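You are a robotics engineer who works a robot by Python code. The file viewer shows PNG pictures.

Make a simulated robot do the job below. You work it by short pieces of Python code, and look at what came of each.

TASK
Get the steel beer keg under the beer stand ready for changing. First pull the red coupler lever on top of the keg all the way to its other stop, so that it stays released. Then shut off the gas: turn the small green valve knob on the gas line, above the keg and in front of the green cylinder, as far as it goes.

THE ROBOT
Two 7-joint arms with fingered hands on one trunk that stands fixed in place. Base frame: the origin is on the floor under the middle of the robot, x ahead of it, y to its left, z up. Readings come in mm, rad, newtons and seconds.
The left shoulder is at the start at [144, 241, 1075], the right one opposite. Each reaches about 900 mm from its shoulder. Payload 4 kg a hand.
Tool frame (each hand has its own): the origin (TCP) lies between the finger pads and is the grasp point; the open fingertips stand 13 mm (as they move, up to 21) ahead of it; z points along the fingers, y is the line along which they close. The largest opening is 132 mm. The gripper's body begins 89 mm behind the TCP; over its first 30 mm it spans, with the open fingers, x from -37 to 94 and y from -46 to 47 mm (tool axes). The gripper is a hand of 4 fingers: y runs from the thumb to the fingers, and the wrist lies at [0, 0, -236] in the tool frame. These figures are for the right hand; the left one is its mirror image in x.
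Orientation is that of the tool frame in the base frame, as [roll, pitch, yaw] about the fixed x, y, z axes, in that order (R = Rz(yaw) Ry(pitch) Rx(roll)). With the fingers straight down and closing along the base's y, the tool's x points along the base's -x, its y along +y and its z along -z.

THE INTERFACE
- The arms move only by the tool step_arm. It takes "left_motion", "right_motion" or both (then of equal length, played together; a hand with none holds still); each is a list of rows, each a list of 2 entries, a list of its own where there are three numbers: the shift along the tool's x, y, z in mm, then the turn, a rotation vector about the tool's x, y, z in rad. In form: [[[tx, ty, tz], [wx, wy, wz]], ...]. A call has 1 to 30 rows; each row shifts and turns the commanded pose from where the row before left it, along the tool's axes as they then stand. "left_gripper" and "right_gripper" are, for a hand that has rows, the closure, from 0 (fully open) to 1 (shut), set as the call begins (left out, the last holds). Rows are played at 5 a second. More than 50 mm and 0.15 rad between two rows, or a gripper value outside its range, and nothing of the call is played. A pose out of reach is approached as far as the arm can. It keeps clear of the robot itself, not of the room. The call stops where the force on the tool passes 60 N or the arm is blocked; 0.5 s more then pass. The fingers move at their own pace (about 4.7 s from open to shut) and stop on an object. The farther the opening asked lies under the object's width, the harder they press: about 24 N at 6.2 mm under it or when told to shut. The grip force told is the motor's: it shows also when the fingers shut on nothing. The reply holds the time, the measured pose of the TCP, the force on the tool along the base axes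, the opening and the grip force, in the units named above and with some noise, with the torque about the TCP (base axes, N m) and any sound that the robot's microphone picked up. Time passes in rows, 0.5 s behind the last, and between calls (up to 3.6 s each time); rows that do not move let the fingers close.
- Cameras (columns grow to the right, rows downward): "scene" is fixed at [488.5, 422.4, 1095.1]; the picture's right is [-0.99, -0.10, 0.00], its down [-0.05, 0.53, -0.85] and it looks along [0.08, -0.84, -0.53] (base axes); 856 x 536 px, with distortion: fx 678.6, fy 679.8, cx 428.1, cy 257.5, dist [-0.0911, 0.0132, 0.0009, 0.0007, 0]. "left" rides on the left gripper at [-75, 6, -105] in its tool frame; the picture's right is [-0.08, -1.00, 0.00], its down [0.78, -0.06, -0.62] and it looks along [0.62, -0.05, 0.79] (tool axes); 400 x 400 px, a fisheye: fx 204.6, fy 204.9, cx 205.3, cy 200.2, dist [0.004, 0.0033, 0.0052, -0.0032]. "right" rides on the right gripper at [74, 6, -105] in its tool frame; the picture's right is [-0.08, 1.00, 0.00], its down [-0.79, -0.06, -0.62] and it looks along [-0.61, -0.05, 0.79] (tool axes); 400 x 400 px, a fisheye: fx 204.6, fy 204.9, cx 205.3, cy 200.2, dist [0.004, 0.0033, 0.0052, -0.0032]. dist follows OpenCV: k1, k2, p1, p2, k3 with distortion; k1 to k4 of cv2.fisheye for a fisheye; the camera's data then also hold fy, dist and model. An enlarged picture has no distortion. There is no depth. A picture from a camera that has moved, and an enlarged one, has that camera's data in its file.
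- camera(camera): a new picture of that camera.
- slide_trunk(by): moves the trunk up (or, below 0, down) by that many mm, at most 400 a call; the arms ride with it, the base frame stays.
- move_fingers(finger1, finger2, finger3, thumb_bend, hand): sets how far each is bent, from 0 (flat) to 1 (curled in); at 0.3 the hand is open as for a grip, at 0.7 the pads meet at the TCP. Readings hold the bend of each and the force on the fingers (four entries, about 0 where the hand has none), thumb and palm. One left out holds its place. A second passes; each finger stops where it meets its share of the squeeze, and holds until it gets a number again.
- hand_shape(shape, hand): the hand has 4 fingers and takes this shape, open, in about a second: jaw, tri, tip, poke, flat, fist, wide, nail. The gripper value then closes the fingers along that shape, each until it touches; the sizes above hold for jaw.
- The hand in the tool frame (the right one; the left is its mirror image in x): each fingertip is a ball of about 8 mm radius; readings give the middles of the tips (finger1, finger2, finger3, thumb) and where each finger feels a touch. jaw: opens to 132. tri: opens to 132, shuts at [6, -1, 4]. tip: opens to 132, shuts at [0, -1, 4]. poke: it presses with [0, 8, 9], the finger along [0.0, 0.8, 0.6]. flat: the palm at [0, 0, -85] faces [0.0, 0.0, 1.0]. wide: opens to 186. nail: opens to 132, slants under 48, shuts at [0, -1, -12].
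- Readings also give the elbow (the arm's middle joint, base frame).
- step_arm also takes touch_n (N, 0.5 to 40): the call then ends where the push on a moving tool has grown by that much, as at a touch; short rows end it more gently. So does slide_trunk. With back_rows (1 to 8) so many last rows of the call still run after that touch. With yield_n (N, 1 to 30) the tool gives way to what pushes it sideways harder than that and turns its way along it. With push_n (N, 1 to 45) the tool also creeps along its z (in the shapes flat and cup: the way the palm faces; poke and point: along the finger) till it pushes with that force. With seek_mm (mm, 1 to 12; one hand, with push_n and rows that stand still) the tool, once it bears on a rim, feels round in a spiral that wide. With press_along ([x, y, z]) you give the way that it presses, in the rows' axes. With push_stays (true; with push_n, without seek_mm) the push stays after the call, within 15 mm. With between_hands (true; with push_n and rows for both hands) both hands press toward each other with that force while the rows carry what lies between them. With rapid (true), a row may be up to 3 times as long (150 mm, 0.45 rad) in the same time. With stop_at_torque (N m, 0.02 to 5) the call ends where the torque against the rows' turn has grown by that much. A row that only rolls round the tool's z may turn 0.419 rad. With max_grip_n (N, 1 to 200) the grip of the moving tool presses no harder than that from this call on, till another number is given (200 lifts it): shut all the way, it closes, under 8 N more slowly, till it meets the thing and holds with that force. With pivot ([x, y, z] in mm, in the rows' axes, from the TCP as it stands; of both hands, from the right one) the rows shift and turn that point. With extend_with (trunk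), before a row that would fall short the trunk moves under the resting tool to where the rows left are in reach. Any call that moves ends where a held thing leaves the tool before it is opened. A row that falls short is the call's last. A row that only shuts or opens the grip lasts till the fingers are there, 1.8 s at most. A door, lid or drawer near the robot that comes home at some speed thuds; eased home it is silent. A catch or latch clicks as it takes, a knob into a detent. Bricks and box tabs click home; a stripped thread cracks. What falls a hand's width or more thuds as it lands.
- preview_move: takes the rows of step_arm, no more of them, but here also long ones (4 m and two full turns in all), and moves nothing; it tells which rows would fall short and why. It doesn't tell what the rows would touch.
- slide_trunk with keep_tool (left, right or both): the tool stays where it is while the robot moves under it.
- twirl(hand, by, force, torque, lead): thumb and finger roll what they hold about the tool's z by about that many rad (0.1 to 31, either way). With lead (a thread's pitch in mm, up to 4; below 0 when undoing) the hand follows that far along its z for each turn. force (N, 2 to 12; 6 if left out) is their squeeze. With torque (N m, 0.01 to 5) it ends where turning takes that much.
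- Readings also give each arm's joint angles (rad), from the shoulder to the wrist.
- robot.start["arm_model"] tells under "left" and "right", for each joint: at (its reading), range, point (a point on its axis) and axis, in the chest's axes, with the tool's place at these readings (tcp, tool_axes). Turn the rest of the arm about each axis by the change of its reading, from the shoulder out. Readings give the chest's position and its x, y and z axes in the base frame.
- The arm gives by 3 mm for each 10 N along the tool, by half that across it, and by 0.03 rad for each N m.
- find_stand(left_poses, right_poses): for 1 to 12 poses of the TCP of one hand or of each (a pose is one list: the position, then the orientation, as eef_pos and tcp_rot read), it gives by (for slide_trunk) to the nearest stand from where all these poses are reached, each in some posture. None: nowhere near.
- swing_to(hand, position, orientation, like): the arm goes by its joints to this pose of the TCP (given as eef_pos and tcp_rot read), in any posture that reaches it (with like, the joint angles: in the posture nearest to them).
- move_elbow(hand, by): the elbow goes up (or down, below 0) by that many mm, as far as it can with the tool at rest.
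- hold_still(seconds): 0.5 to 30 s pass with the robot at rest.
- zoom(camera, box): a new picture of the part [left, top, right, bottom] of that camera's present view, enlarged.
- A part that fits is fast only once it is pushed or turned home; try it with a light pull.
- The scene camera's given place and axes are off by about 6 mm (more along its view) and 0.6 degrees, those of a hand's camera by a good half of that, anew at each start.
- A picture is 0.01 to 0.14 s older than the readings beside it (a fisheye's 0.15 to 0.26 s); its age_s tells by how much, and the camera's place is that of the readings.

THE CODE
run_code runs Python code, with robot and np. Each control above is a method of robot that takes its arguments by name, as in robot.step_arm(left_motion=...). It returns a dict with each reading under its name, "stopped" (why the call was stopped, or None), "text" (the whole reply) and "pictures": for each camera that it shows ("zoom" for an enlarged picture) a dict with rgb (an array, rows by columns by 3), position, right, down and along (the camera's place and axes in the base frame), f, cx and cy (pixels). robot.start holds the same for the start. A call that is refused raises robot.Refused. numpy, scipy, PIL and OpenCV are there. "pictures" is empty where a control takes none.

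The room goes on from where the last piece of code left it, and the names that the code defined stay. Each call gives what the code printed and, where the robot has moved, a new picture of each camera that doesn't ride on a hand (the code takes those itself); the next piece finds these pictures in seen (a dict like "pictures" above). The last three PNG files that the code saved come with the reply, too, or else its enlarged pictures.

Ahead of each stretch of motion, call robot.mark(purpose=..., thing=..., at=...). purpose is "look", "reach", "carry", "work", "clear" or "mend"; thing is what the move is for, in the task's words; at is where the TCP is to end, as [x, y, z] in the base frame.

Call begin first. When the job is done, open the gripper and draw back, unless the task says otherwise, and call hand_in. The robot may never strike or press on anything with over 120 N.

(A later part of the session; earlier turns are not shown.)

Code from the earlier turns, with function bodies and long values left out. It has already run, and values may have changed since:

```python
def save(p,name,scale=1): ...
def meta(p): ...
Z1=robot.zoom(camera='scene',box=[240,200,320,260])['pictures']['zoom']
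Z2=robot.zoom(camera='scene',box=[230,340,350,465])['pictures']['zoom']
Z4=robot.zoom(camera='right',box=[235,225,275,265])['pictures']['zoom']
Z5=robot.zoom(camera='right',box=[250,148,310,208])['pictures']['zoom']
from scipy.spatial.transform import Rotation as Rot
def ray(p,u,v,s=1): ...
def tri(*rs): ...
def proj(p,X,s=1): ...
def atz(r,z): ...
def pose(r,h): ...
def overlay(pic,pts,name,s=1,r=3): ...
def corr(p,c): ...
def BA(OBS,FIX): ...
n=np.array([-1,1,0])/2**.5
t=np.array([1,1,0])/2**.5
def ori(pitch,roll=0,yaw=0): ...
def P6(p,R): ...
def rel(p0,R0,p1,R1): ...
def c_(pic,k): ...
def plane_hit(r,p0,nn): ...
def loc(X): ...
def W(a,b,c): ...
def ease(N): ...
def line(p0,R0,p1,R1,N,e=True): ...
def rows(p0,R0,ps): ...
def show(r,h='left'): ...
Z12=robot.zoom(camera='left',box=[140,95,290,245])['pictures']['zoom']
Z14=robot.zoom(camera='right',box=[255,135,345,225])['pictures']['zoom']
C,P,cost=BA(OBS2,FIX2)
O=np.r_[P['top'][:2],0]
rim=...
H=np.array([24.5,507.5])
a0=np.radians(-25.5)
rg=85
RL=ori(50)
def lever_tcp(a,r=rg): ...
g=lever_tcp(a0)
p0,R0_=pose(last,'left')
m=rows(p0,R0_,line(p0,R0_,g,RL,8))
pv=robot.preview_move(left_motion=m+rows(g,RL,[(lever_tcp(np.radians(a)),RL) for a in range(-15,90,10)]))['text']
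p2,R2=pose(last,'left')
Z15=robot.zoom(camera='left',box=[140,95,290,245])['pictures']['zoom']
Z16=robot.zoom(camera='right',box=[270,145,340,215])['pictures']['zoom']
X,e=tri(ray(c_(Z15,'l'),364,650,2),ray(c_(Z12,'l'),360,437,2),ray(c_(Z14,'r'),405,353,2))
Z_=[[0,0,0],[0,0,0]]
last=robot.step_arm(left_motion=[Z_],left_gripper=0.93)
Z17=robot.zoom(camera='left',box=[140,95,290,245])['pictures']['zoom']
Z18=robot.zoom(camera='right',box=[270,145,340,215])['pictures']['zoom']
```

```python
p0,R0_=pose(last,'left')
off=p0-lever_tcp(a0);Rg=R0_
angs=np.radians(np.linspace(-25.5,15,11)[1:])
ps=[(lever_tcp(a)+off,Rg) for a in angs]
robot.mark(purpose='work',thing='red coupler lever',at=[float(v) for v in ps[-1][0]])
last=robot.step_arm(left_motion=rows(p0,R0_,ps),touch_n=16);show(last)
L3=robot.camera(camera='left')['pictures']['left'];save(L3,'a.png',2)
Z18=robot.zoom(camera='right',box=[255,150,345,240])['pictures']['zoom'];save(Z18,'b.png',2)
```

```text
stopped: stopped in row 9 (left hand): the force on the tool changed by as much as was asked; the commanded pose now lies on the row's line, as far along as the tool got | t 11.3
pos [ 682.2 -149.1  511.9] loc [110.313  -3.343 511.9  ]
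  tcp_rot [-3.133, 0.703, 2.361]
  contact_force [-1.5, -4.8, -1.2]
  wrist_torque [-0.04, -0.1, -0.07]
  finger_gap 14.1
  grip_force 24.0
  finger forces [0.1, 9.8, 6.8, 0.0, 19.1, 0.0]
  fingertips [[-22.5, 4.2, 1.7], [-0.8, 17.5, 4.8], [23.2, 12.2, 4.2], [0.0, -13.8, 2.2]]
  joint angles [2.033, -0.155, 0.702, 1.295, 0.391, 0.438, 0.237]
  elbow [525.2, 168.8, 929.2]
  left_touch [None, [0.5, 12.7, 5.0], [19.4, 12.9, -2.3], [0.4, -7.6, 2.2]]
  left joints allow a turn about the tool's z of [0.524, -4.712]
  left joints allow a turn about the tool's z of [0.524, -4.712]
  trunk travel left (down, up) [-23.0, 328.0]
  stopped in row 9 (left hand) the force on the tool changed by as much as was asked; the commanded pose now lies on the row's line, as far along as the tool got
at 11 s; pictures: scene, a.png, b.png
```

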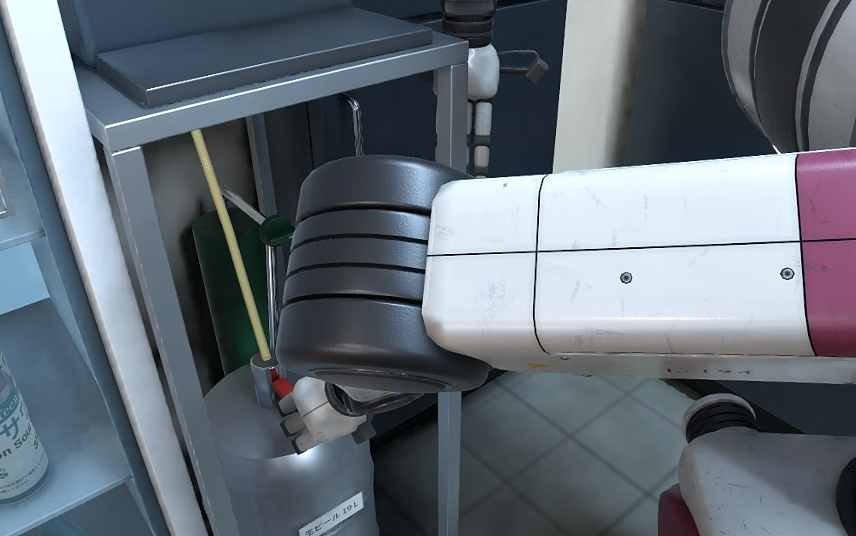

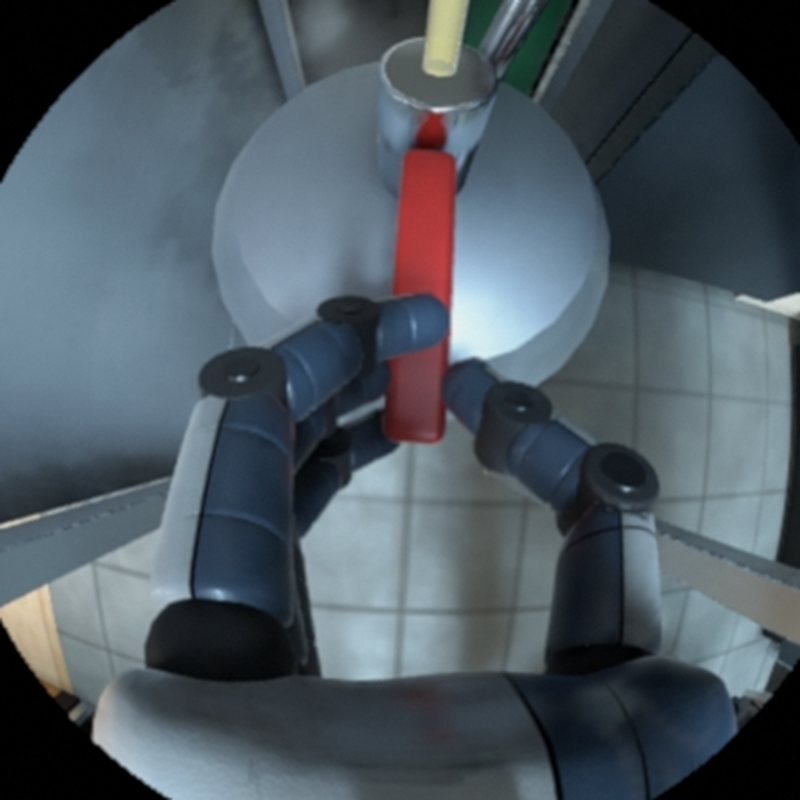

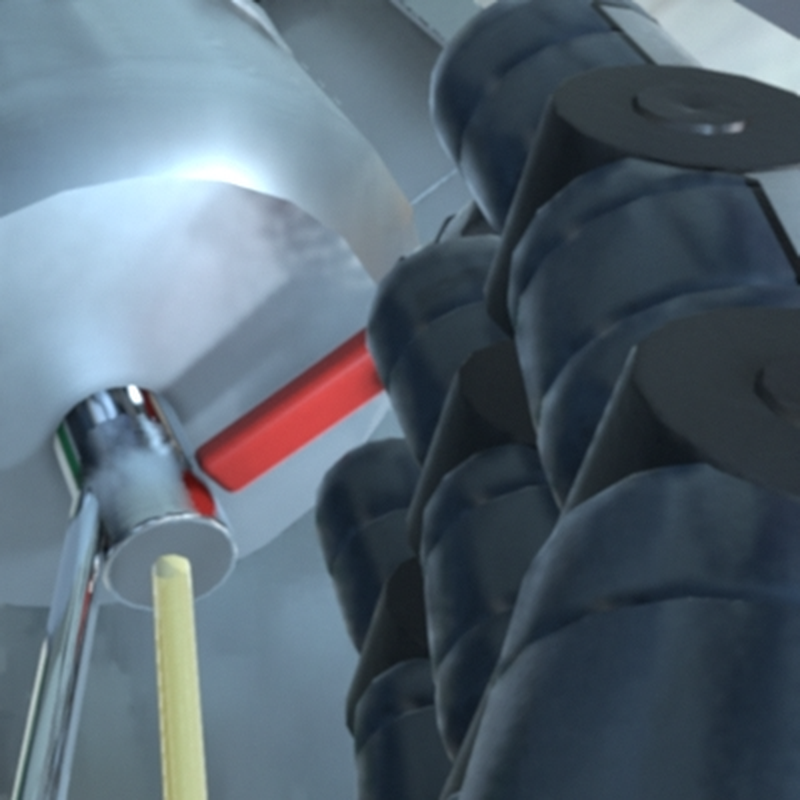

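```python
def cur_angle(r):
    p,R=pose(r,'left');l=loc(p+4.7*R[:,2]);return np.arctan2(l[2]-H[1],l[0]-H[0]),np.hypot(l[2]-H[1],l[0]-H[0])
a1,r1=cur_angle(last);print(np.degrees(a1),r1)
p0,R0_=pose(last,'left')
off=p0-lever_tcp(a1,r1)
angs=a1+np.radians(np.arange(1,16)*3.2)
ps=[(lever_tcp(a,r1)+off,R0_) for a in angs]
robot.mark(purpose='work',thing='red coupler lever',at=[float(v) for v in ps[-1][0]])
last=robot.step_arm(left_motion=rows(p0,R0_,ps),touch_n=16);show(last)
a1,r1=cur_angle(last);print(np.degrees(a1),r1)
L3=robot.camera(camera='left')['pictures']['left'];save(L3,'a.png',2)
Z18=robot.zoom(camera='right',box=[255,170,345,260])['pictures']['zoom'];save(Z18,'b.png',2)
```

```text
0.5637541535745052 82.77838753834712
stopped: stopped in row 3 (left hand): the force on the tool changed by as much as was asked; the commanded pose now lies on the row's line, as far along as the tool got | t 12.5
pos [ 681.7 -147.5  512.1] loc [111.798  -2.565 512.1  ]
  tcp_rot [-3.131, 0.703, 2.361]
  contact_force [-0.1, -5.5, -4.2]
  wrist_torque [-0.12, -0.06, -0.05]
  finger_gap 14.7
  grip_force 20.5
  finger forces [0.1, 8.5, 7.9, 0.0, 15.8, 0.0]
  fingertips [[-22.5, 4.2, 1.7], [-0.4, 17.5, 6.4], [22.2, 13.4, 5.4], [0.0, -13.8, 2.2]]
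  joint angles [2.037, -0.155, 0.703, 1.3, 0.389, 0.442, 0.239]
  elbow [527.3, 168.2, 928.4]
  left_touch [None, [0.3, 12.6, 6.3], [20.3, 13.6, -0.3], [-0.7, -6.5, 1.9]]
  left joints allow a turn about the tool's z of [0.524, -4.712]
  left joints allow a turn about the tool's z of [0.524, -4.712]
  trunk travel left (down, up) [-23.0, 328.0]
  stopped in row 3 (left hand) the force on the tool changed by as much as was asked; the commanded pose now lies on the row's line, as far along as the tool got
0.6898488697226947 84.26542560691664
at 13 s; pictures: scene, a.png, b.png
```

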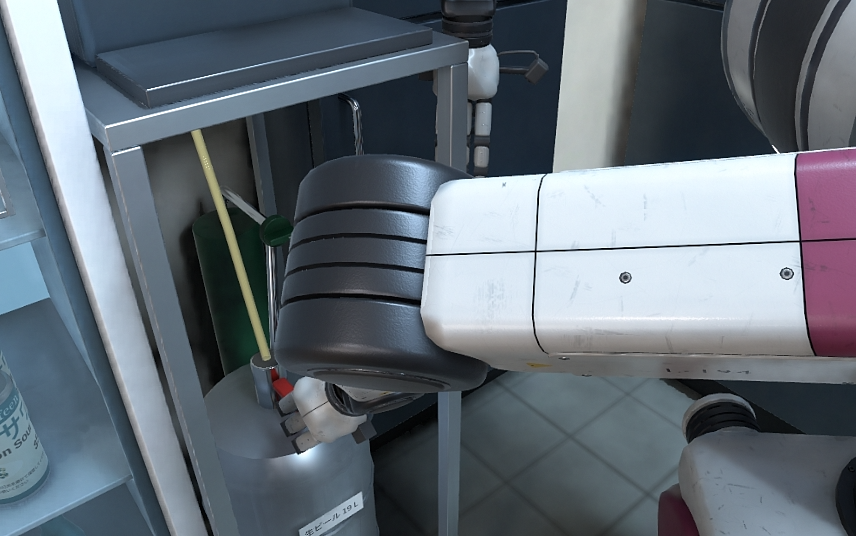

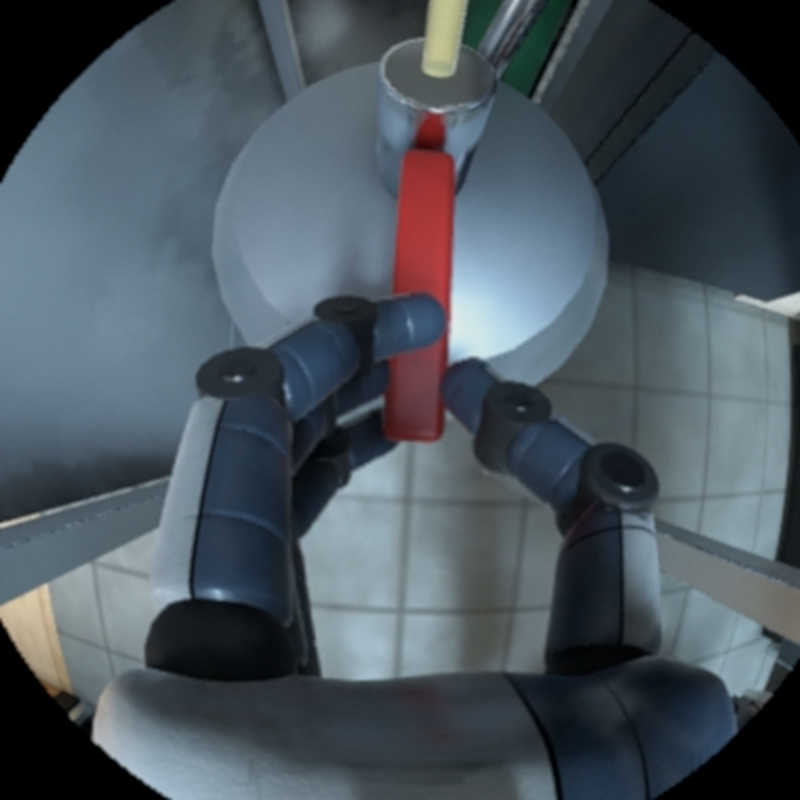

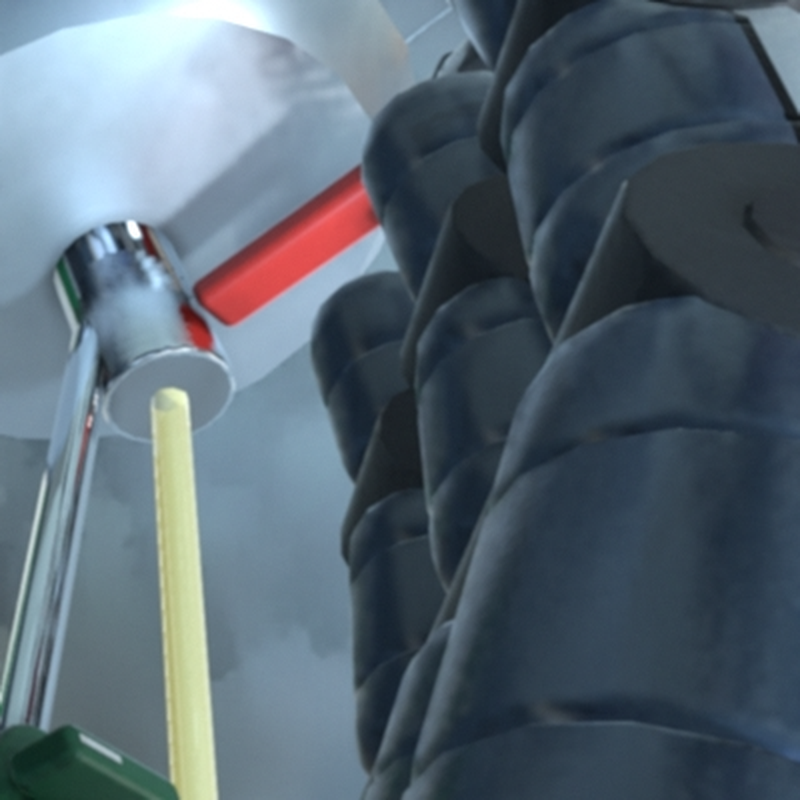

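```python
p0,R0_=pose(last,'left')
robot.mark(purpose='clear',thing='red coupler lever',at=[float(v) for v in p0])
last=robot.step_arm(left_motion=[Z_],left_gripper=0.68);show(last)
L4=robot.camera(camera='left')['pictures']['left'];save(L4,'a.png',2)
Z19=robot.zoom(camera='right',box=[255,170,345,260])['pictures']['zoom'];save(Z19,'b.png',2)
Z20=robot.zoom(camera='right',box=[242,254,282,294])['pictures']['zoom'];save(Z20,'c.png',2)
```

```text
stopped: None | t 14.7
pos [ 681.5 -149.   512. ] loc [110.879  -3.767 512.   ]
  tcp_rot [-3.131, 0.703, 2.361]
  contact_force [0.2, -0.1, 0.2]
  wrist_torque [-0.02, -0.02, 0.01]
  finger_gap 42.1
  grip_force 0.0
  finger forces [0.0, 0.0, 0.0, 0.0, 0.0, 0.0]
  fingertips [[-22.9, 27.3, 4.9], [0.0, 30.5, 4.6], [23.0, 28.7, 5.4], [0.6, -30.1, 3.0]]
  joint angles [2.035, -0.157, 0.702, 1.297, 0.391, 0.44, 0.239]
  elbow [521.2, 168.5, 926.3]
  left_mean force [0.1, -0.82, 0.55]
  left joints allow a turn about the tool's z of [0.349, -4.712]
  left joints allow a turn about the tool's z of [0.349, -4.712]
  trunk travel left (down, up) [-24.0, 328.0]
at 15 s; pictures: scene, a.png, b.png, c.png
```

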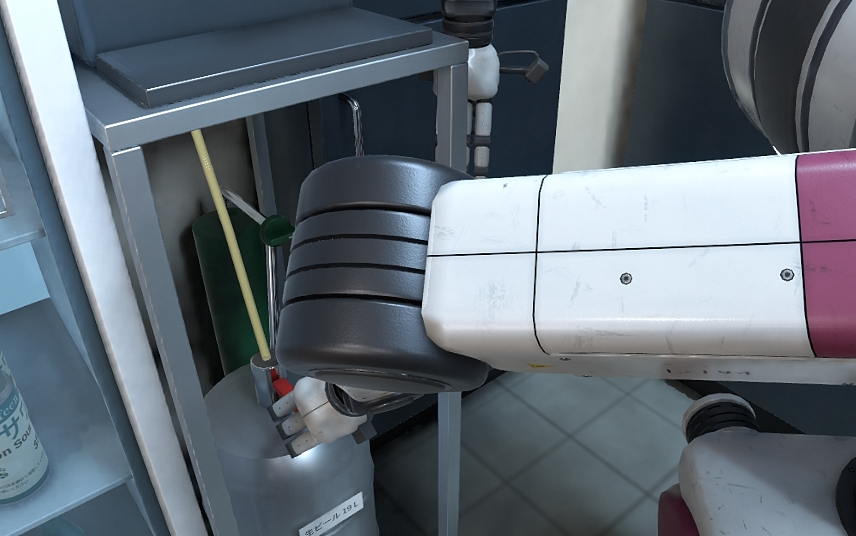

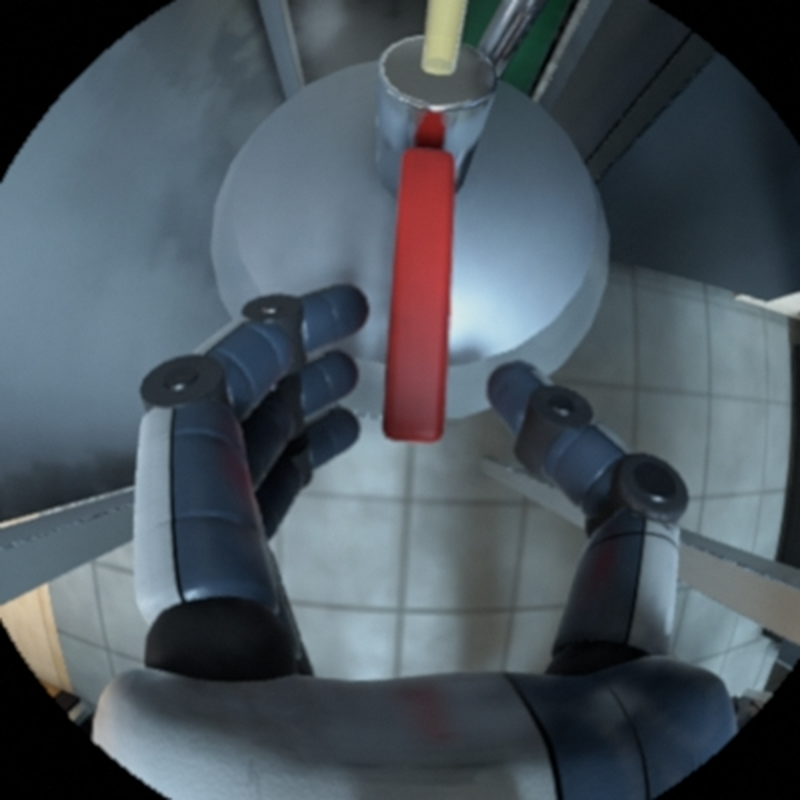

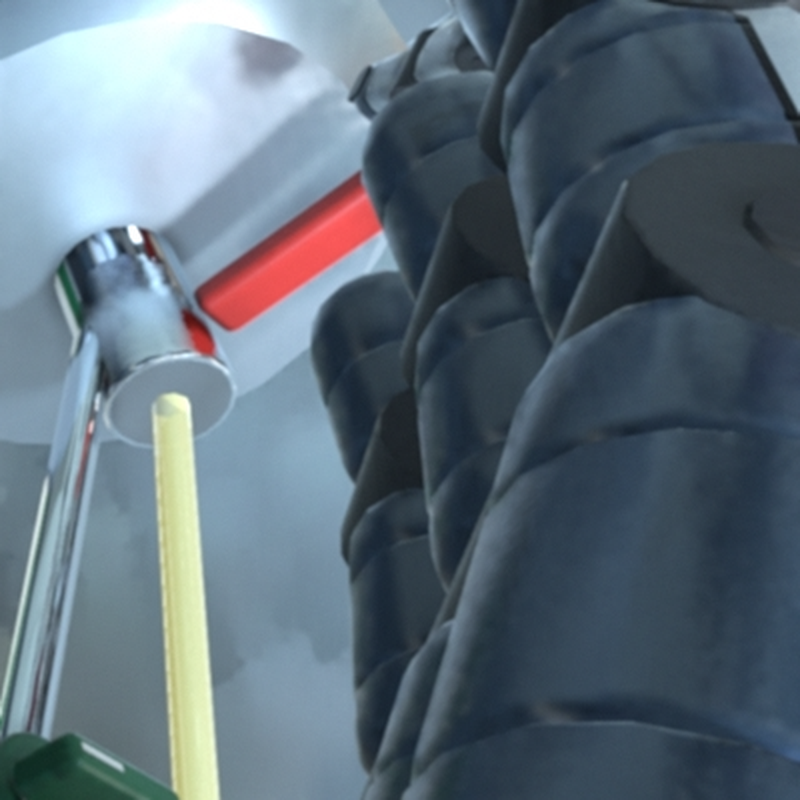

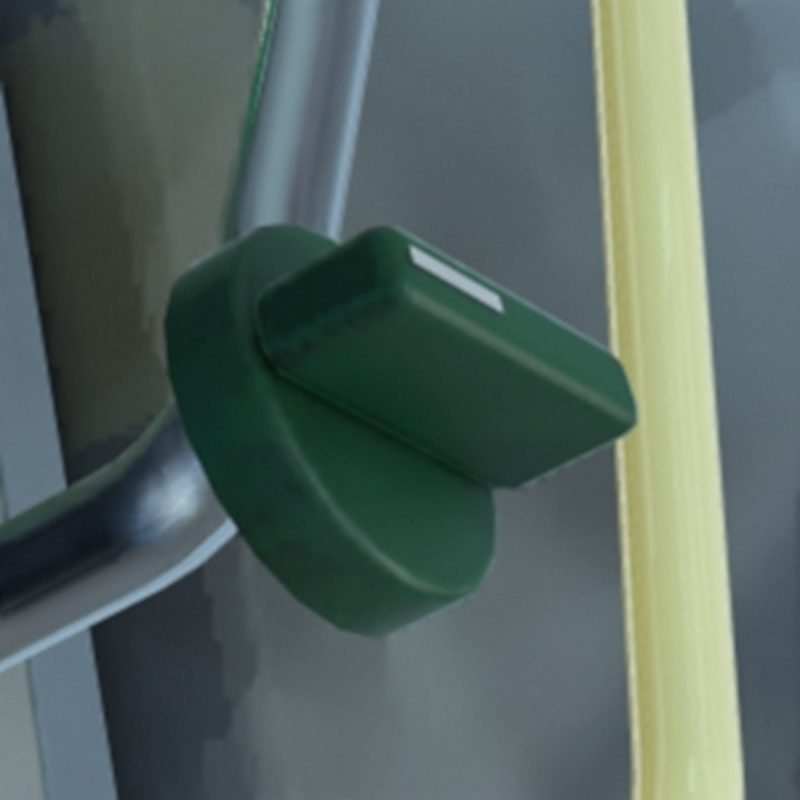

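```python
print('lever top edge',[loc(plane_hit(ray(c_(Z19,'r'),*uv,2),W(0,9,0),t)) for uv in [(238,329),(380,232)]])
for nm,a,b,c in [('mo',(599,306),(406,231),(412,255)),('mi',(509,339),(485,284),(502,305))]:
    X,e=tri(ray(c_(Z1,'s'),*a),ray(c_(Z4,'r'),*b,2),ray(c_(Z20,'r'),*c,2));print(nm,loc(X),e)
for nm,a,b,c in [('ridge top L',(348,370),(598,392),(630,420)),('ridge top R',(596,274),(396,262),(402,292)),('base L',(292,315),(486,460),(500,487)),('base R',(533,231),(290,335),(275,372))]:
    X,e=tri(ray(c_(Z1,'s'),*a),ray(c_(Z4,'r'),*b,2),ray(c_(Z20,'r'),*c,2));print(nm,loc(X),e)
from scipy.spatial.transform import Slerp
def bez(pts,s):
    pts=[np.array(p,float) for p in pts]
    while len(pts)>1: pts=[a+(b-a)*s for a,b in zip(pts[:-1],pts[1:])]
    return pts[0]
def sm(x): x=np.clip(x,0,1);return 0.5*x+0.5*(3*x*x-2*x**3)
p0,R0_=pose(last,'left')
RK=ori(0,-90);preK=W(20,-57.5,682)
N=22;rv=Rot.from_matrix(R0_.T@RK).as_rotvec()
ps=[(bez([p0,W(125,-4,600),W(90,-50,682),preK],s),R0_@Rot.from_rotvec(rv*sm((i+1-4)/(N-4))).as_matrix()) for i,s in enumerate(ease(N))]
m=rows(p0,R0_,ps)
print(max(np.linalg.norm(x[0]) for x in m),max(np.linalg.norm(x[1]) for x in m))
for p,R in ps: print(loc(p).round(),'f3',loc(p+R@[23,29,5]).round(),'box',loc(p+R@[62,0,-130]).round(),'wrist',loc(p+R@[0,0,-236]).round(),'cam',loc(p+R@[-100,6,-110]).round())
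gK=W(-26,-57.5,682)
print(robot.preview_move(left_motion=m+rows(preK,RK,[(gK,RK),(gK,ori(0,0)),(gK,ori(0,90))]))['text'])
print(robot.preview_move(left_motion=m+rows(preK,RK,[(gK,RK),(gK,ori(0,-180)),(gK,ori(0,-250))]))['text'])
```

```text
lever top edge [array([ 28.241,   9.   , 513.587]), array([ 81.033,   9.   , 513.715])]
mo [-20.436 -77.364 681.888] [0.139 0.628 0.68 ]
mi [-20.181 -62.826 681.993] [0.048 0.649 0.68 ]
ridge top L [-22.28  -39.207 684.981] [0.211 0.618 0.517]
ridge top R [-22.216 -78.342 685.917] [0.149 0.71  0.807]
base L [-39.654 -39.854 685.645] [0.058 0.82  0.798]
base R [-39.573 -77.779 686.04 ] [0.266 0.75  0.704]
14.61011012003914 0.12070865048785043
[112.  -4. 517.] f3 [126.  25. 498.] box [243.  -3. 576.] wrist [264.  -2. 697.] cam [106.   3. 665.]
[112.  -4. 523.] f3 [127.  25. 504.] box [244.  -3. 582.] wrist [265.  -2. 703.] cam [107.   3. 671.]
[113.  -5. 531.] f3 [127.  24. 512.] box [245.  -4. 590.] wrist [266.  -3. 711.] cam [108.   3. 680.]
[114.  -5. 541.] f3 [128.  23. 522.] box [245.  -5. 600.] wrist [266.  -4. 721.] cam [109.   2. 689.]
[114.  -7. 552.] f3 [128.  21. 531.] box [247.  -6. 608.] wrist [270.  -0. 728.] cam [112.   7. 700.]
[114.  -9. 564.] f3 [128.  17. 542.] box [248.  -9. 617.] wrist [275.   4. 736.] cam [116.  14. 711.]
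[112. -12. 577.] f3 [127.  12. 552.] box [248. -12. 625.] wrist [280.   7. 742.] cam [121.  21. 722.]
[110. -15. 591.] f3 [125.   6. 564.] box [247. -17. 634.] wrist [284.  10. 748.] cam [125.  29. 732.]
[107. -19. 604.] f3 [121.  -1. 575.] box [246. -23. 642.] wrist [288.  12. 752.] cam [129.  36. 741.]
[102. -23. 617.] f3 [116.  -8. 586.] box [243. -30. 650.] wrist [291.  13. 754.] cam [133.  43. 747.]
[ 97. -28. 630.] f3 [110. -17. 597.] box [238. -38. 657.] wrist [293.  12. 755.] cam [137.  49. 751.]
[ 90. -33. 641.] f3 [102. -25. 607.] box [232. -47. 664.] wrist [294.  10. 753.] cam [139.  53. 753.]
[ 83. -37. 652.] f3 [ 93. -34. 616.] box [225. -57. 669.] wrist [294.   6. 749.] cam [141.  57. 751.]
[ 75. -42. 660.] f3 [ 84. -43. 624.] box [216. -66. 673.] wrist [292.   1. 743.] cam [142.  59. 747.]
[ 67. -46. 667.] f3 [ 73. -50. 631.] box [207. -75. 676.] wrist [289.  -6. 736.] cam [142.  60. 741.]
[ 58. -49. 673.] f3 [ 63. -58. 637.] box [198. -84. 678.] wrist [285. -13. 728.] cam [141.  59. 732.]
[ 50. -52. 676.] f3 [ 53. -64. 641.] box [188. -93. 680.] wrist [280. -21. 719.] cam [140.  58. 722.]
[ 42. -54. 679.] f3 [ 43. -69. 645.] box [ 178. -100.  681.] wrist [275. -30. 710.] cam [138.  55. 712.]
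[ 35. -55. 681.] f3 [ 34. -73. 648.] box [ 169. -106.  682.] wrist [269. -38. 701.] cam [136.  52. 702.]
[ 29. -56. 682.] f3 [ 26. -76. 650.] box [ 161. -112.  682.] wrist [264. -45. 694.] cam [133.  49. 692.]
[ 24. -57. 682.] f3 [ 20. -79. 652.] box [ 155. -116.  682.] wrist [259. -52. 687.] cam [131.  45. 683.]
[ 20. -58. 682.] f3 [ 15. -80. 653.] box [ 150. -120.  682.] wrist [256. -58. 682.] cam [130.  42. 676.]
every row is in reach
left fingertips at the last pose, as now bent (base frame): [[728.0, -300.0, 710.0], [744.0, -284.0, 712.0], [760.0, -268.0, 712.0], [743.0, -282.0, 652.0]]
left hand would fall short: row 24, 25 (row 24: joint 7 at its end (1 is at the shoulder); short by 0.0 mm and 0.419 rad; another posture of the arm reaches the last pose; with extend_with the robot looks for a place from which the rows are in reach)
left fingertips at the last pose, as now bent (base frame): [[722.0, -306.0, 701.0], [737.0, -291.0, 711.0], [752.0, -276.0, 718.0], [750.0, -275.0, 654.0]]
at 15 s; pictures: scene
```

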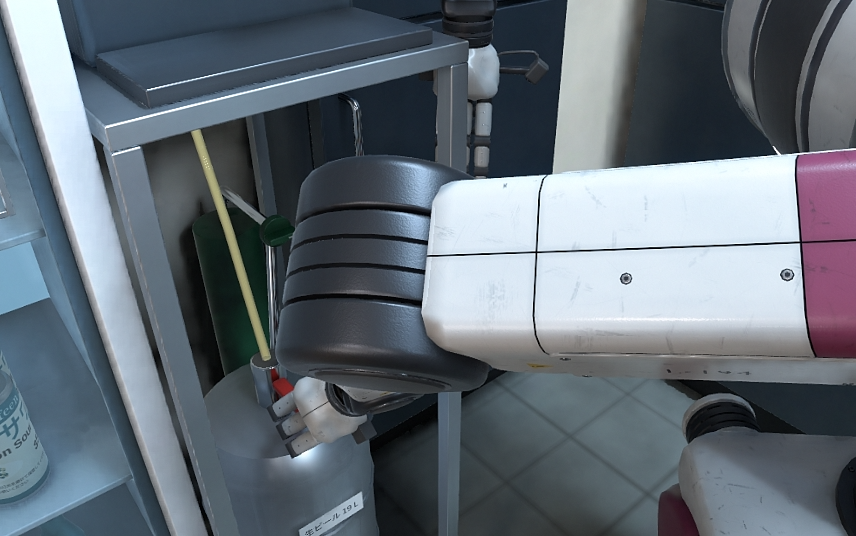

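```python
preK=W(15,-58.5,681)
N=20
ps=[(bez([p0,W(125,-4,600),W(90,-50,682),preK],s),R0_@Rot.from_rotvec(rv*sm((i+1-3)/(N-3))).as_matrix()) for i,s in enumerate(ease(N))]
m=rows(p0,R0_,ps)
robot.mark(purpose='reach',thing='green valve knob',at=[float(v) for v in preK])
last=robot.step_arm(left_motion=m,left_gripper=0.68);show(last)
p2,R2=pose(last,'left');tips3=p2+np.array(last['left_fingertips'])@R2.T
kp=np.array([W(-20.4,-77.4,681.9),W(-20.2,-62.8,682)])
L5=robot.camera(camera='left')['pictures']['left'];save(L5,'a.png',2)
Z21=robot.zoom(camera='left',box=[145,110,275,240])['pictures']['zoom'];overlay(c_(Z21,'l'),np.r_[kp,tips3],'b.png',2)
Z22=robot.zoom(camera='right',box=[240,225,330,315])['pictures']['zoom'];overlay(c_(Z22,'r'),np.r_[kp,tips3],'c.png',2)
```

```text
stopped: None | t 19.2
pos [ 711.4 -253.2  681.5] loc [ 16.056 -56.305 681.5  ]
  tcp_rot [-1.577, 0.005, -2.356]
  contact_force [0.3, 0.3, -0.1]
  wrist_torque [0.0, -0.03, -0.05]
  finger_gap 42.1
  grip_force 0.1
  finger forces [0.0, 0.1, 0.1, 0.0, 0.0, 0.1]
  fingertips [[-22.9, 27.3, 4.9], [0.1, 29.2, 5.7], [23.0, 28.7, 5.4], [0.6, -30.1, 3.0]]
  joint angles [0.983, -0.19, 2.285, 1.236, -0.834, 0.101, 0.984]
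  elbow [334.4, 153.7, 695.8]
  left joints allow a turn about the tool's z of [5.411, -1.745]
  left joints allow a turn about the tool's z of [5.411, -1.745]
  trunk travel left (down, up) [-24.0, 328.0]
at 19 s; pictures: scene, a.png, b.png, c.png
```

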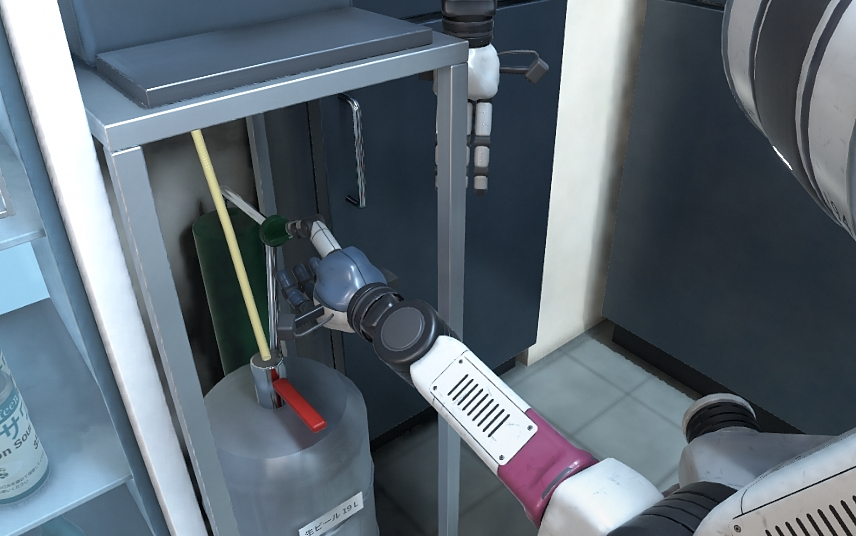

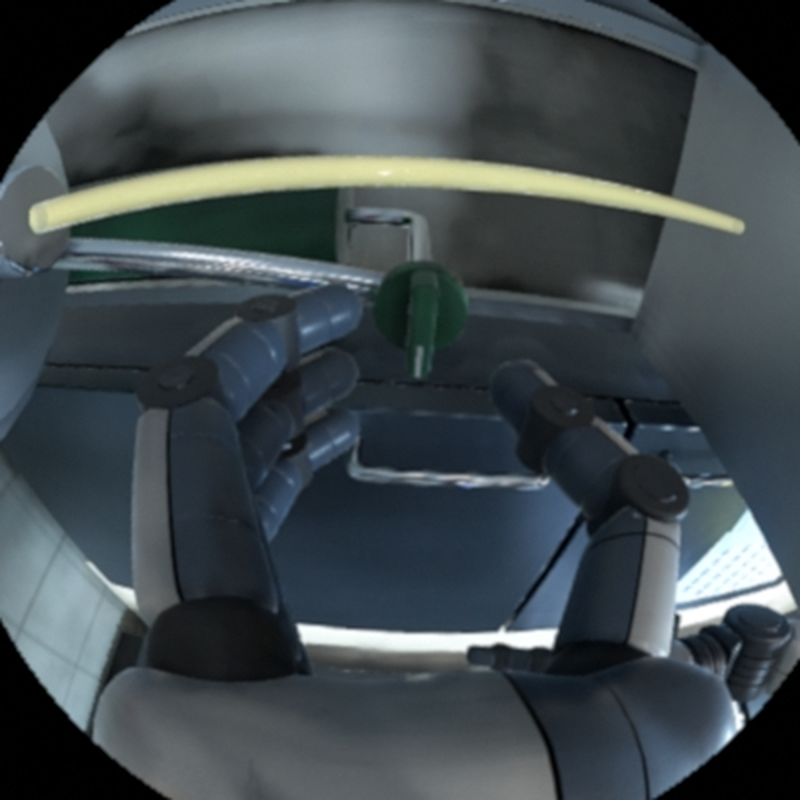

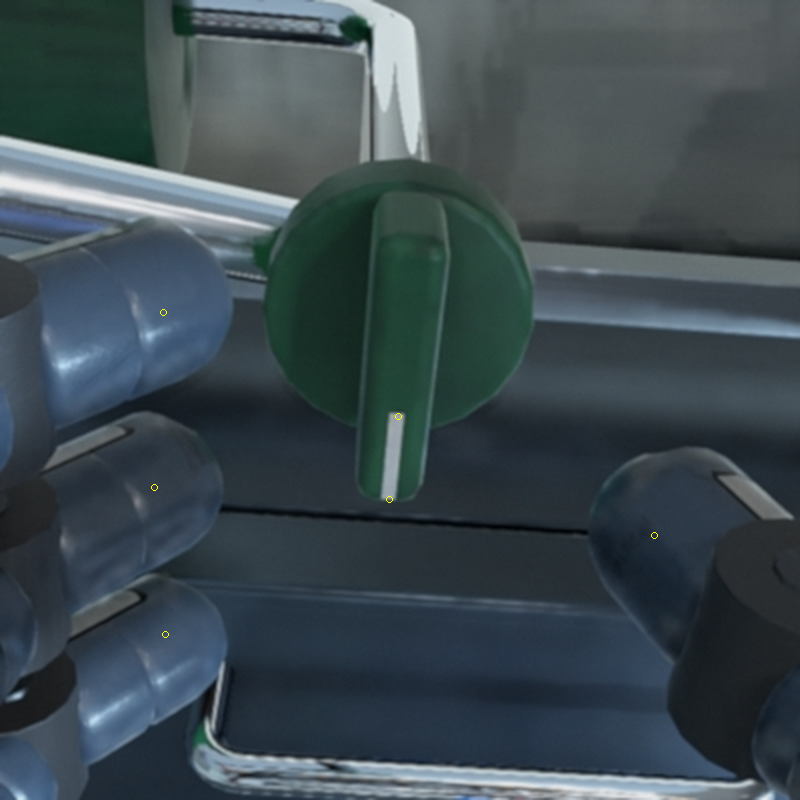

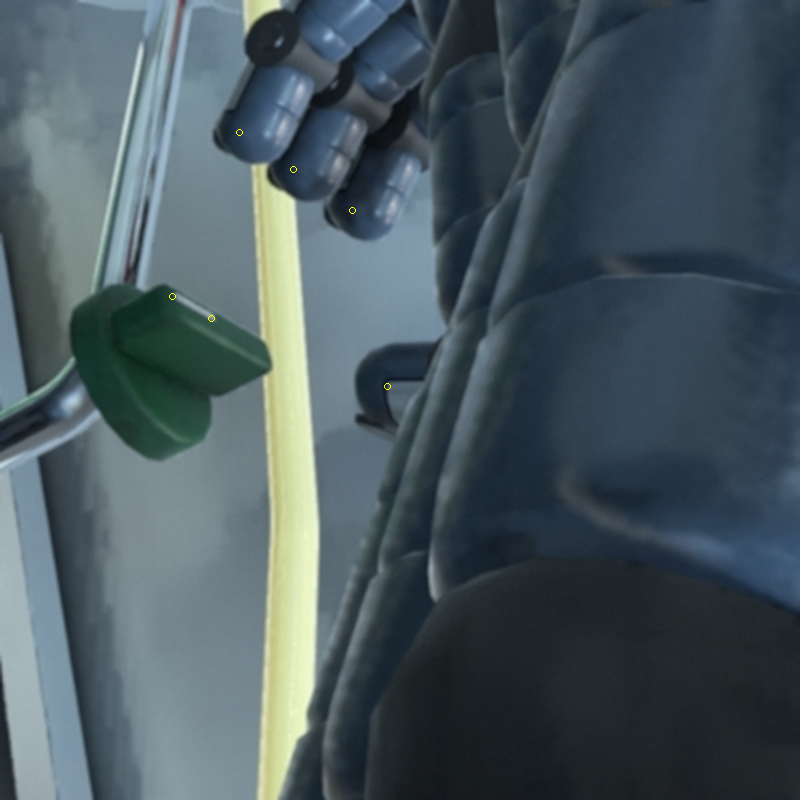

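```python
print([loc(plane_hit(ray(c_(Z21,'l'),*uv,2),W(-21,0,0),n)) for uv in [(408,247),(389,499),(364,350),(441,350)]])
gK=W(-23.5,-58.5,681.4)
p0,R0_=pose(last,'left')
robot.mark(purpose='reach',thing='green valve knob',at=[float(v) for v in gK])
last=robot.step_arm(left_motion=rows(p0,R0_,line(p0,R0_,gK,RK,6)),left_gripper=0.79,touch_n=5);show(last)
p2,R2=pose(last,'left');print(loc(p2+np.array(last['left_fingertips'])@R2.T))
Z23=robot.zoom(camera='left',box=[145,120,275,250])['pictures']['zoom'];save(Z23,'a.png',2)
Z24=robot.zoom(camera='right',box=[230,240,300,310])['pictures']['zoom'];save(Z24,'b.png',2)
```

```text
[array([-21.   , -37.701, 681.062]), array([-21.   , -77.825, 681.896]), array([-21.   , -53.002, 676.368]), array([-21.   , -52.195, 686.999])]
stopped: None | t 22.3
pos [ 736.8 -280.3  682.6] loc [-21.067 -57.508 682.6  ]
  tcp_rot [-1.569, 0.002, -2.355]
  contact_force [0.3, -0.4, 0.8]
  wrist_torque [0.0, -0.01, -0.02]
  finger_gap 27.8
  grip_force 0.0
  finger forces [0.0, 0.1, 0.0, 0.1, 0.1, 0.0]
  fingertips [[-23.2, 22.0, 5.0], [-0.8, 21.5, 4.3], [23.4, 22.1, 4.2], [-0.4, -23.2, 3.9]]
  joint angles [1.438, -0.143, 1.639, 1.014, -1.19, 0.49, 2.084]
  elbow [443.3, 162.2, 777.0]
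  left joints allow a turn about the tool's z of [2.967, -1.047]
  left joints allow a turn about the tool's z of [2.967, -1.047]
  trunk travel left (down, up) [-24.0, 328.0]
[[-26.079 -34.258 660.655]
 [-25.405 -56.659 661.109]
 [-25.335 -80.858 660.461]
 [-24.925 -57.149 705.808]]
at 22 s; pictures: scene, a.png, b.png
```

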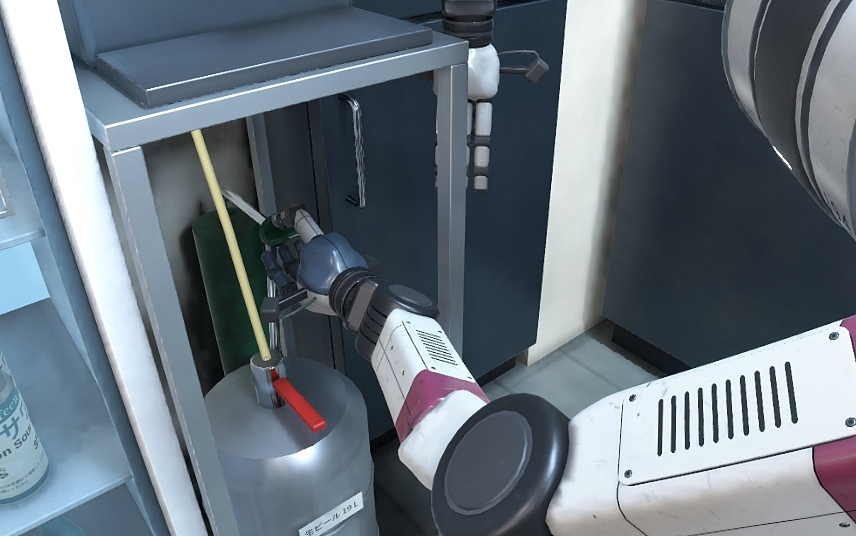

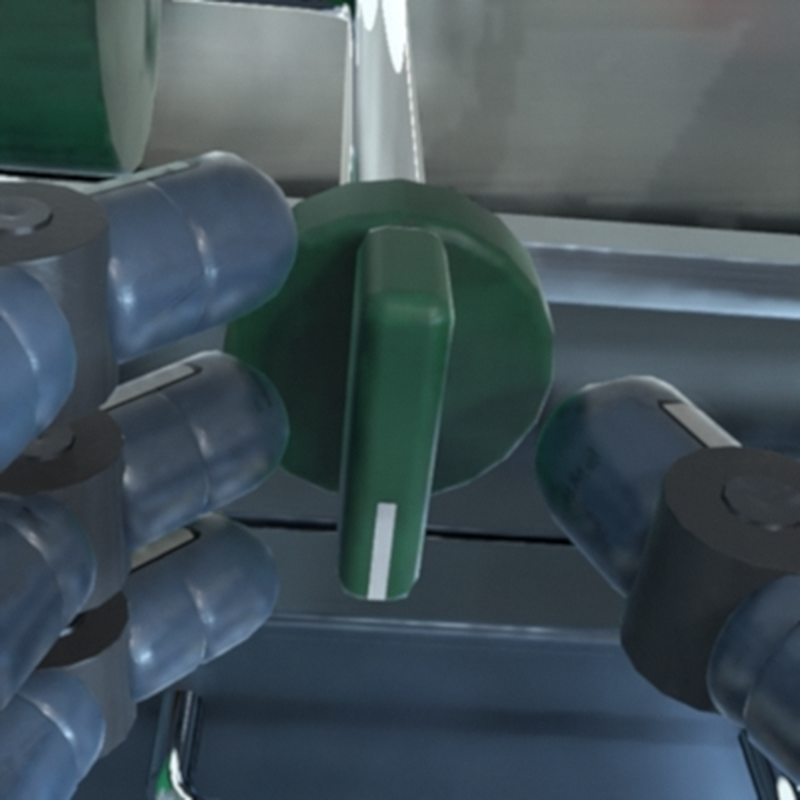

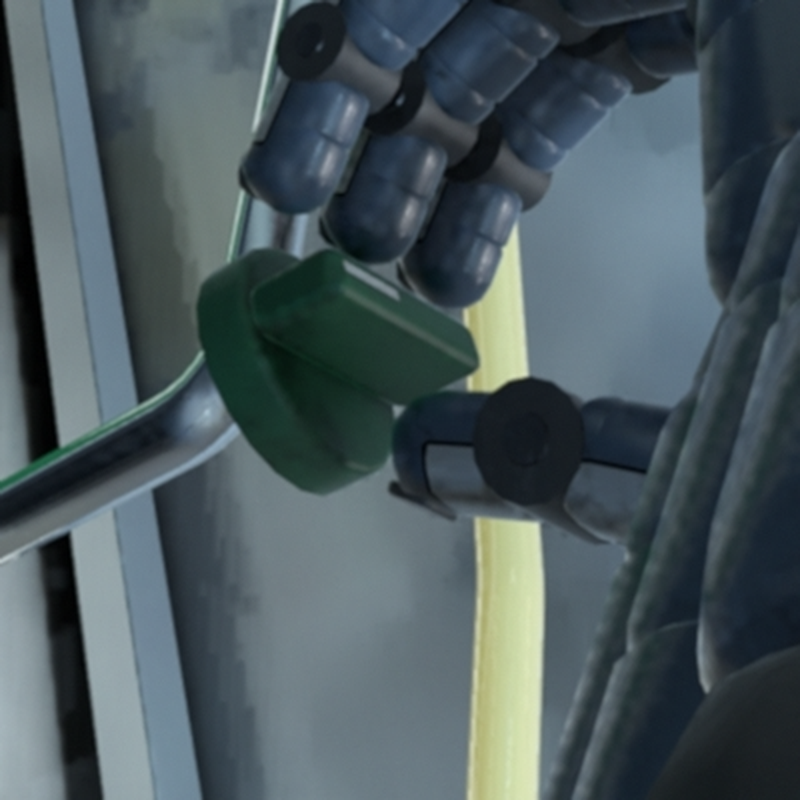

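```python
robot.mark(purpose='reach',thing='green valve knob',at=[float(v) for v in W(-24.6,-58,681)])
last=robot.step_arm(left_motion=[[[0.5,1.6,3.6],[0,0,0]]]+[Z_]*4,left_gripper=1.0);show(last)
p2,R2=pose(last,'left');print(loc(p2+np.array(last['left_fingertips'])@R2.T))
Z23=robot.zoom(camera='left',box=[145,120,275,250])['pictures']['zoom'];save(Z23,'a.png',2)
Z24=robot.zoom(camera='right',box=[230,240,300,310])['pictures']['zoom'];save(Z24,'b.png',2)
```

```text
stopped: None | t 23.8
pos [ 739.2 -285.1  680.2] loc [-26.159 -59.205 680.2  ]
  tcp_rot [-1.571, 0.004, -2.355]
  contact_force [1.3, -1.0, -0.8]
  wrist_torque [0.08, 0.03, 0.0]
  finger_gap 6.3
  grip_force 23.9
  finger forces [5.2, 7.9, 6.2, 0.0, 16.7, 0.1]
  fingertips [[-22.9, 9.8, 5.1], [-0.6, 11.0, 4.8], [23.2, 11.3, 5.2], [0.0, -10.6, 3.1]]
  joint angles [1.442, -0.157, 1.637, 0.986, -1.206, 0.487, 2.107]
  elbow [445.5, 156.1, 776.7]
  left_mean force [-0.1, 0.2, -0.07]
  left_touch [[-18.9, 5.9, 5.4], [0.0, 6.0, 5.1], [22.8, 6.0, 4.3], [0.3, -4.2, 2.6]]
  left joints allow a turn about the tool's z of [2.967, -1.047]
  left joints allow a turn about the tool's z of [2.967, -1.047]
  trunk travel left (down, up) [-24.0, 328.0]
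[[-31.229 -36.26  670.491]
 [-30.956 -58.555 669.202]
 [-31.384 -82.353 668.806]
 [-29.261 -59.243 690.799]]
at 24 s; pictures: scene, a.png, b.png
```

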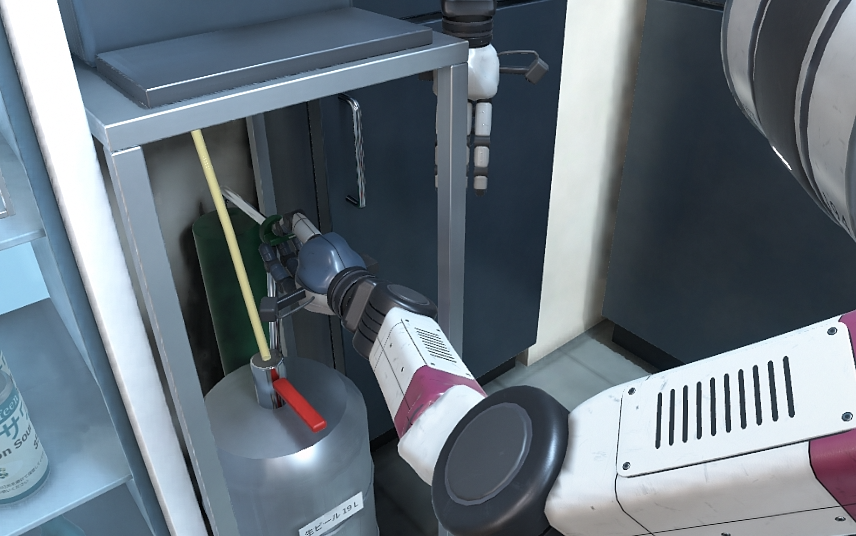

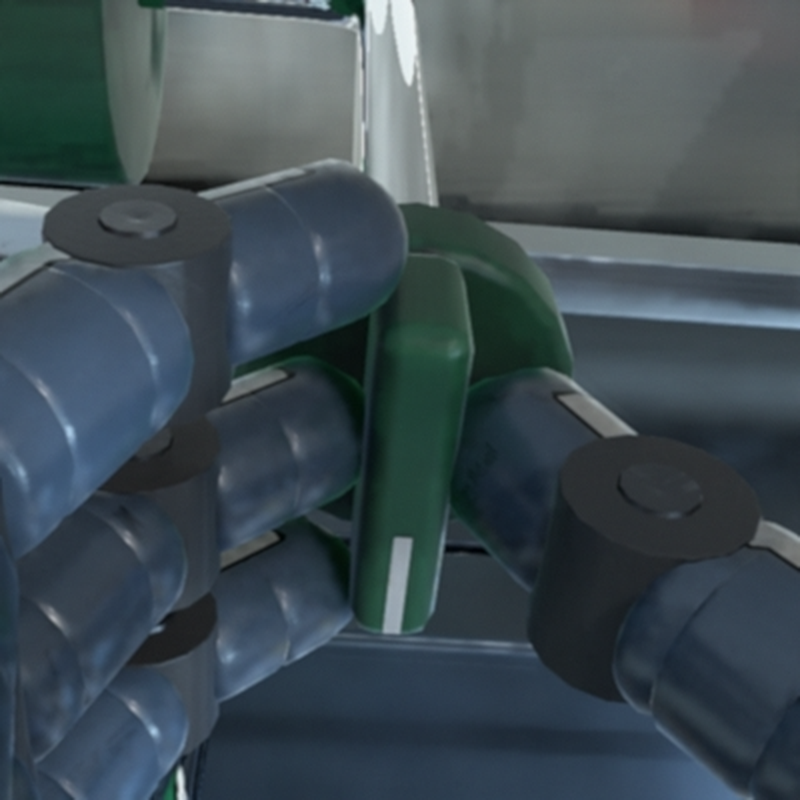

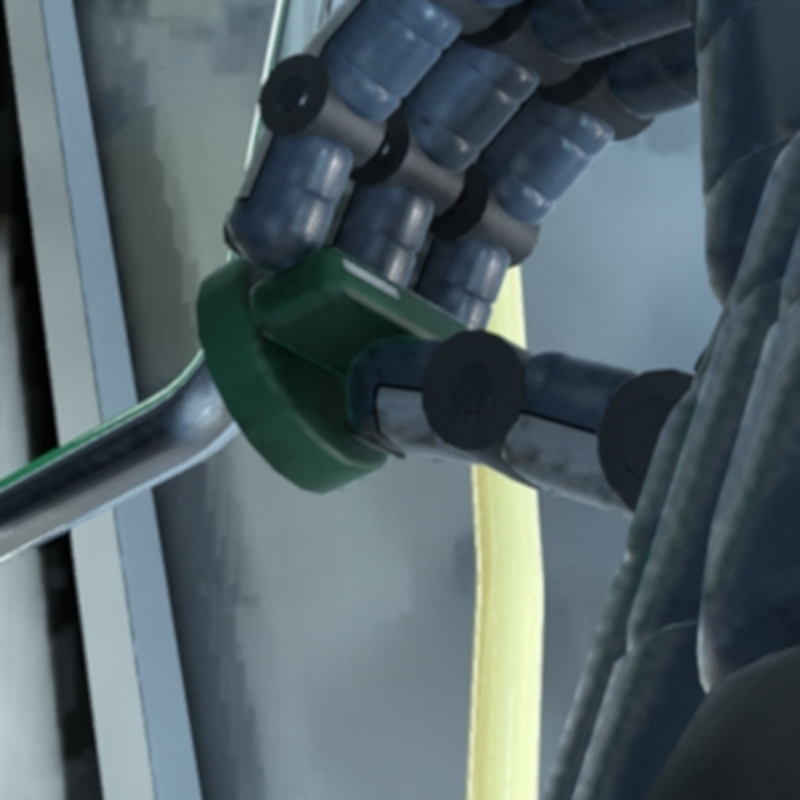

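```python
def roll_of(r):
    p,R=pose(r,'left');return np.degrees(Rot.from_matrix(RK.T@R).as_rotvec())
def look():
    global Z23,Z24
    Z23=robot.zoom(camera='left',box=[145,120,275,250])['pictures']['zoom'];save(Z23,'a.png',2)
    Z24=robot.zoom(camera='right',box=[230,240,300,310])['pictures']['zoom'];save(Z24,'b.png',2)
robot.mark(purpose='work',thing='green valve knob',at=[float(v) for v in p2])
last=robot.step_arm(left_motion=[[[0,0,0],[0,0,0.05]]]*6,stop_at_torque=0.25,pivot=[0,0.5,0]);show(last);print(roll_of(last));look()
```

```text
stopped: None | t 25.6
pos [ 739.6 -284.9  680.7] loc [-26.3  -58.78 680.7 ]
  tcp_rot [-1.569, 0.292, -2.353]
  contact_force [2.3, 1.3, 0.9]
  wrist_torque [-0.08, 0.22, 0.07]
  finger_gap 5.4
  grip_force 24.2
  finger forces [6.0, 15.6, 2.7, 0.1, 21.9, 0.0]
  fingertips [[-22.7, 6.6, 4.2], [-0.5, 12.8, 5.8], [23.4, 6.4, 3.6], [0.0, -10.6, 3.1]]
  joint angles [1.478, -0.157, 1.571, 0.983, -1.168, 0.524, 1.854]
  elbow [451.3, 158.2, 786.5]
  left_touch [[-17.8, 5.2, 3.9], [-0.6, 7.8, 5.4], [20.9, 0.2, 2.6], [1.6, -3.5, 2.8]]
  left joints allow a turn about the tool's z of [2.618, -1.222]
  left joints allow a turn about the tool's z of [2.618, -1.222]
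  trunk travel left (down, up) [-24.0, 328.0]
[ 0.075 -0.167 16.731]
at 26 s; pictures: scene, a.png, b.png
```

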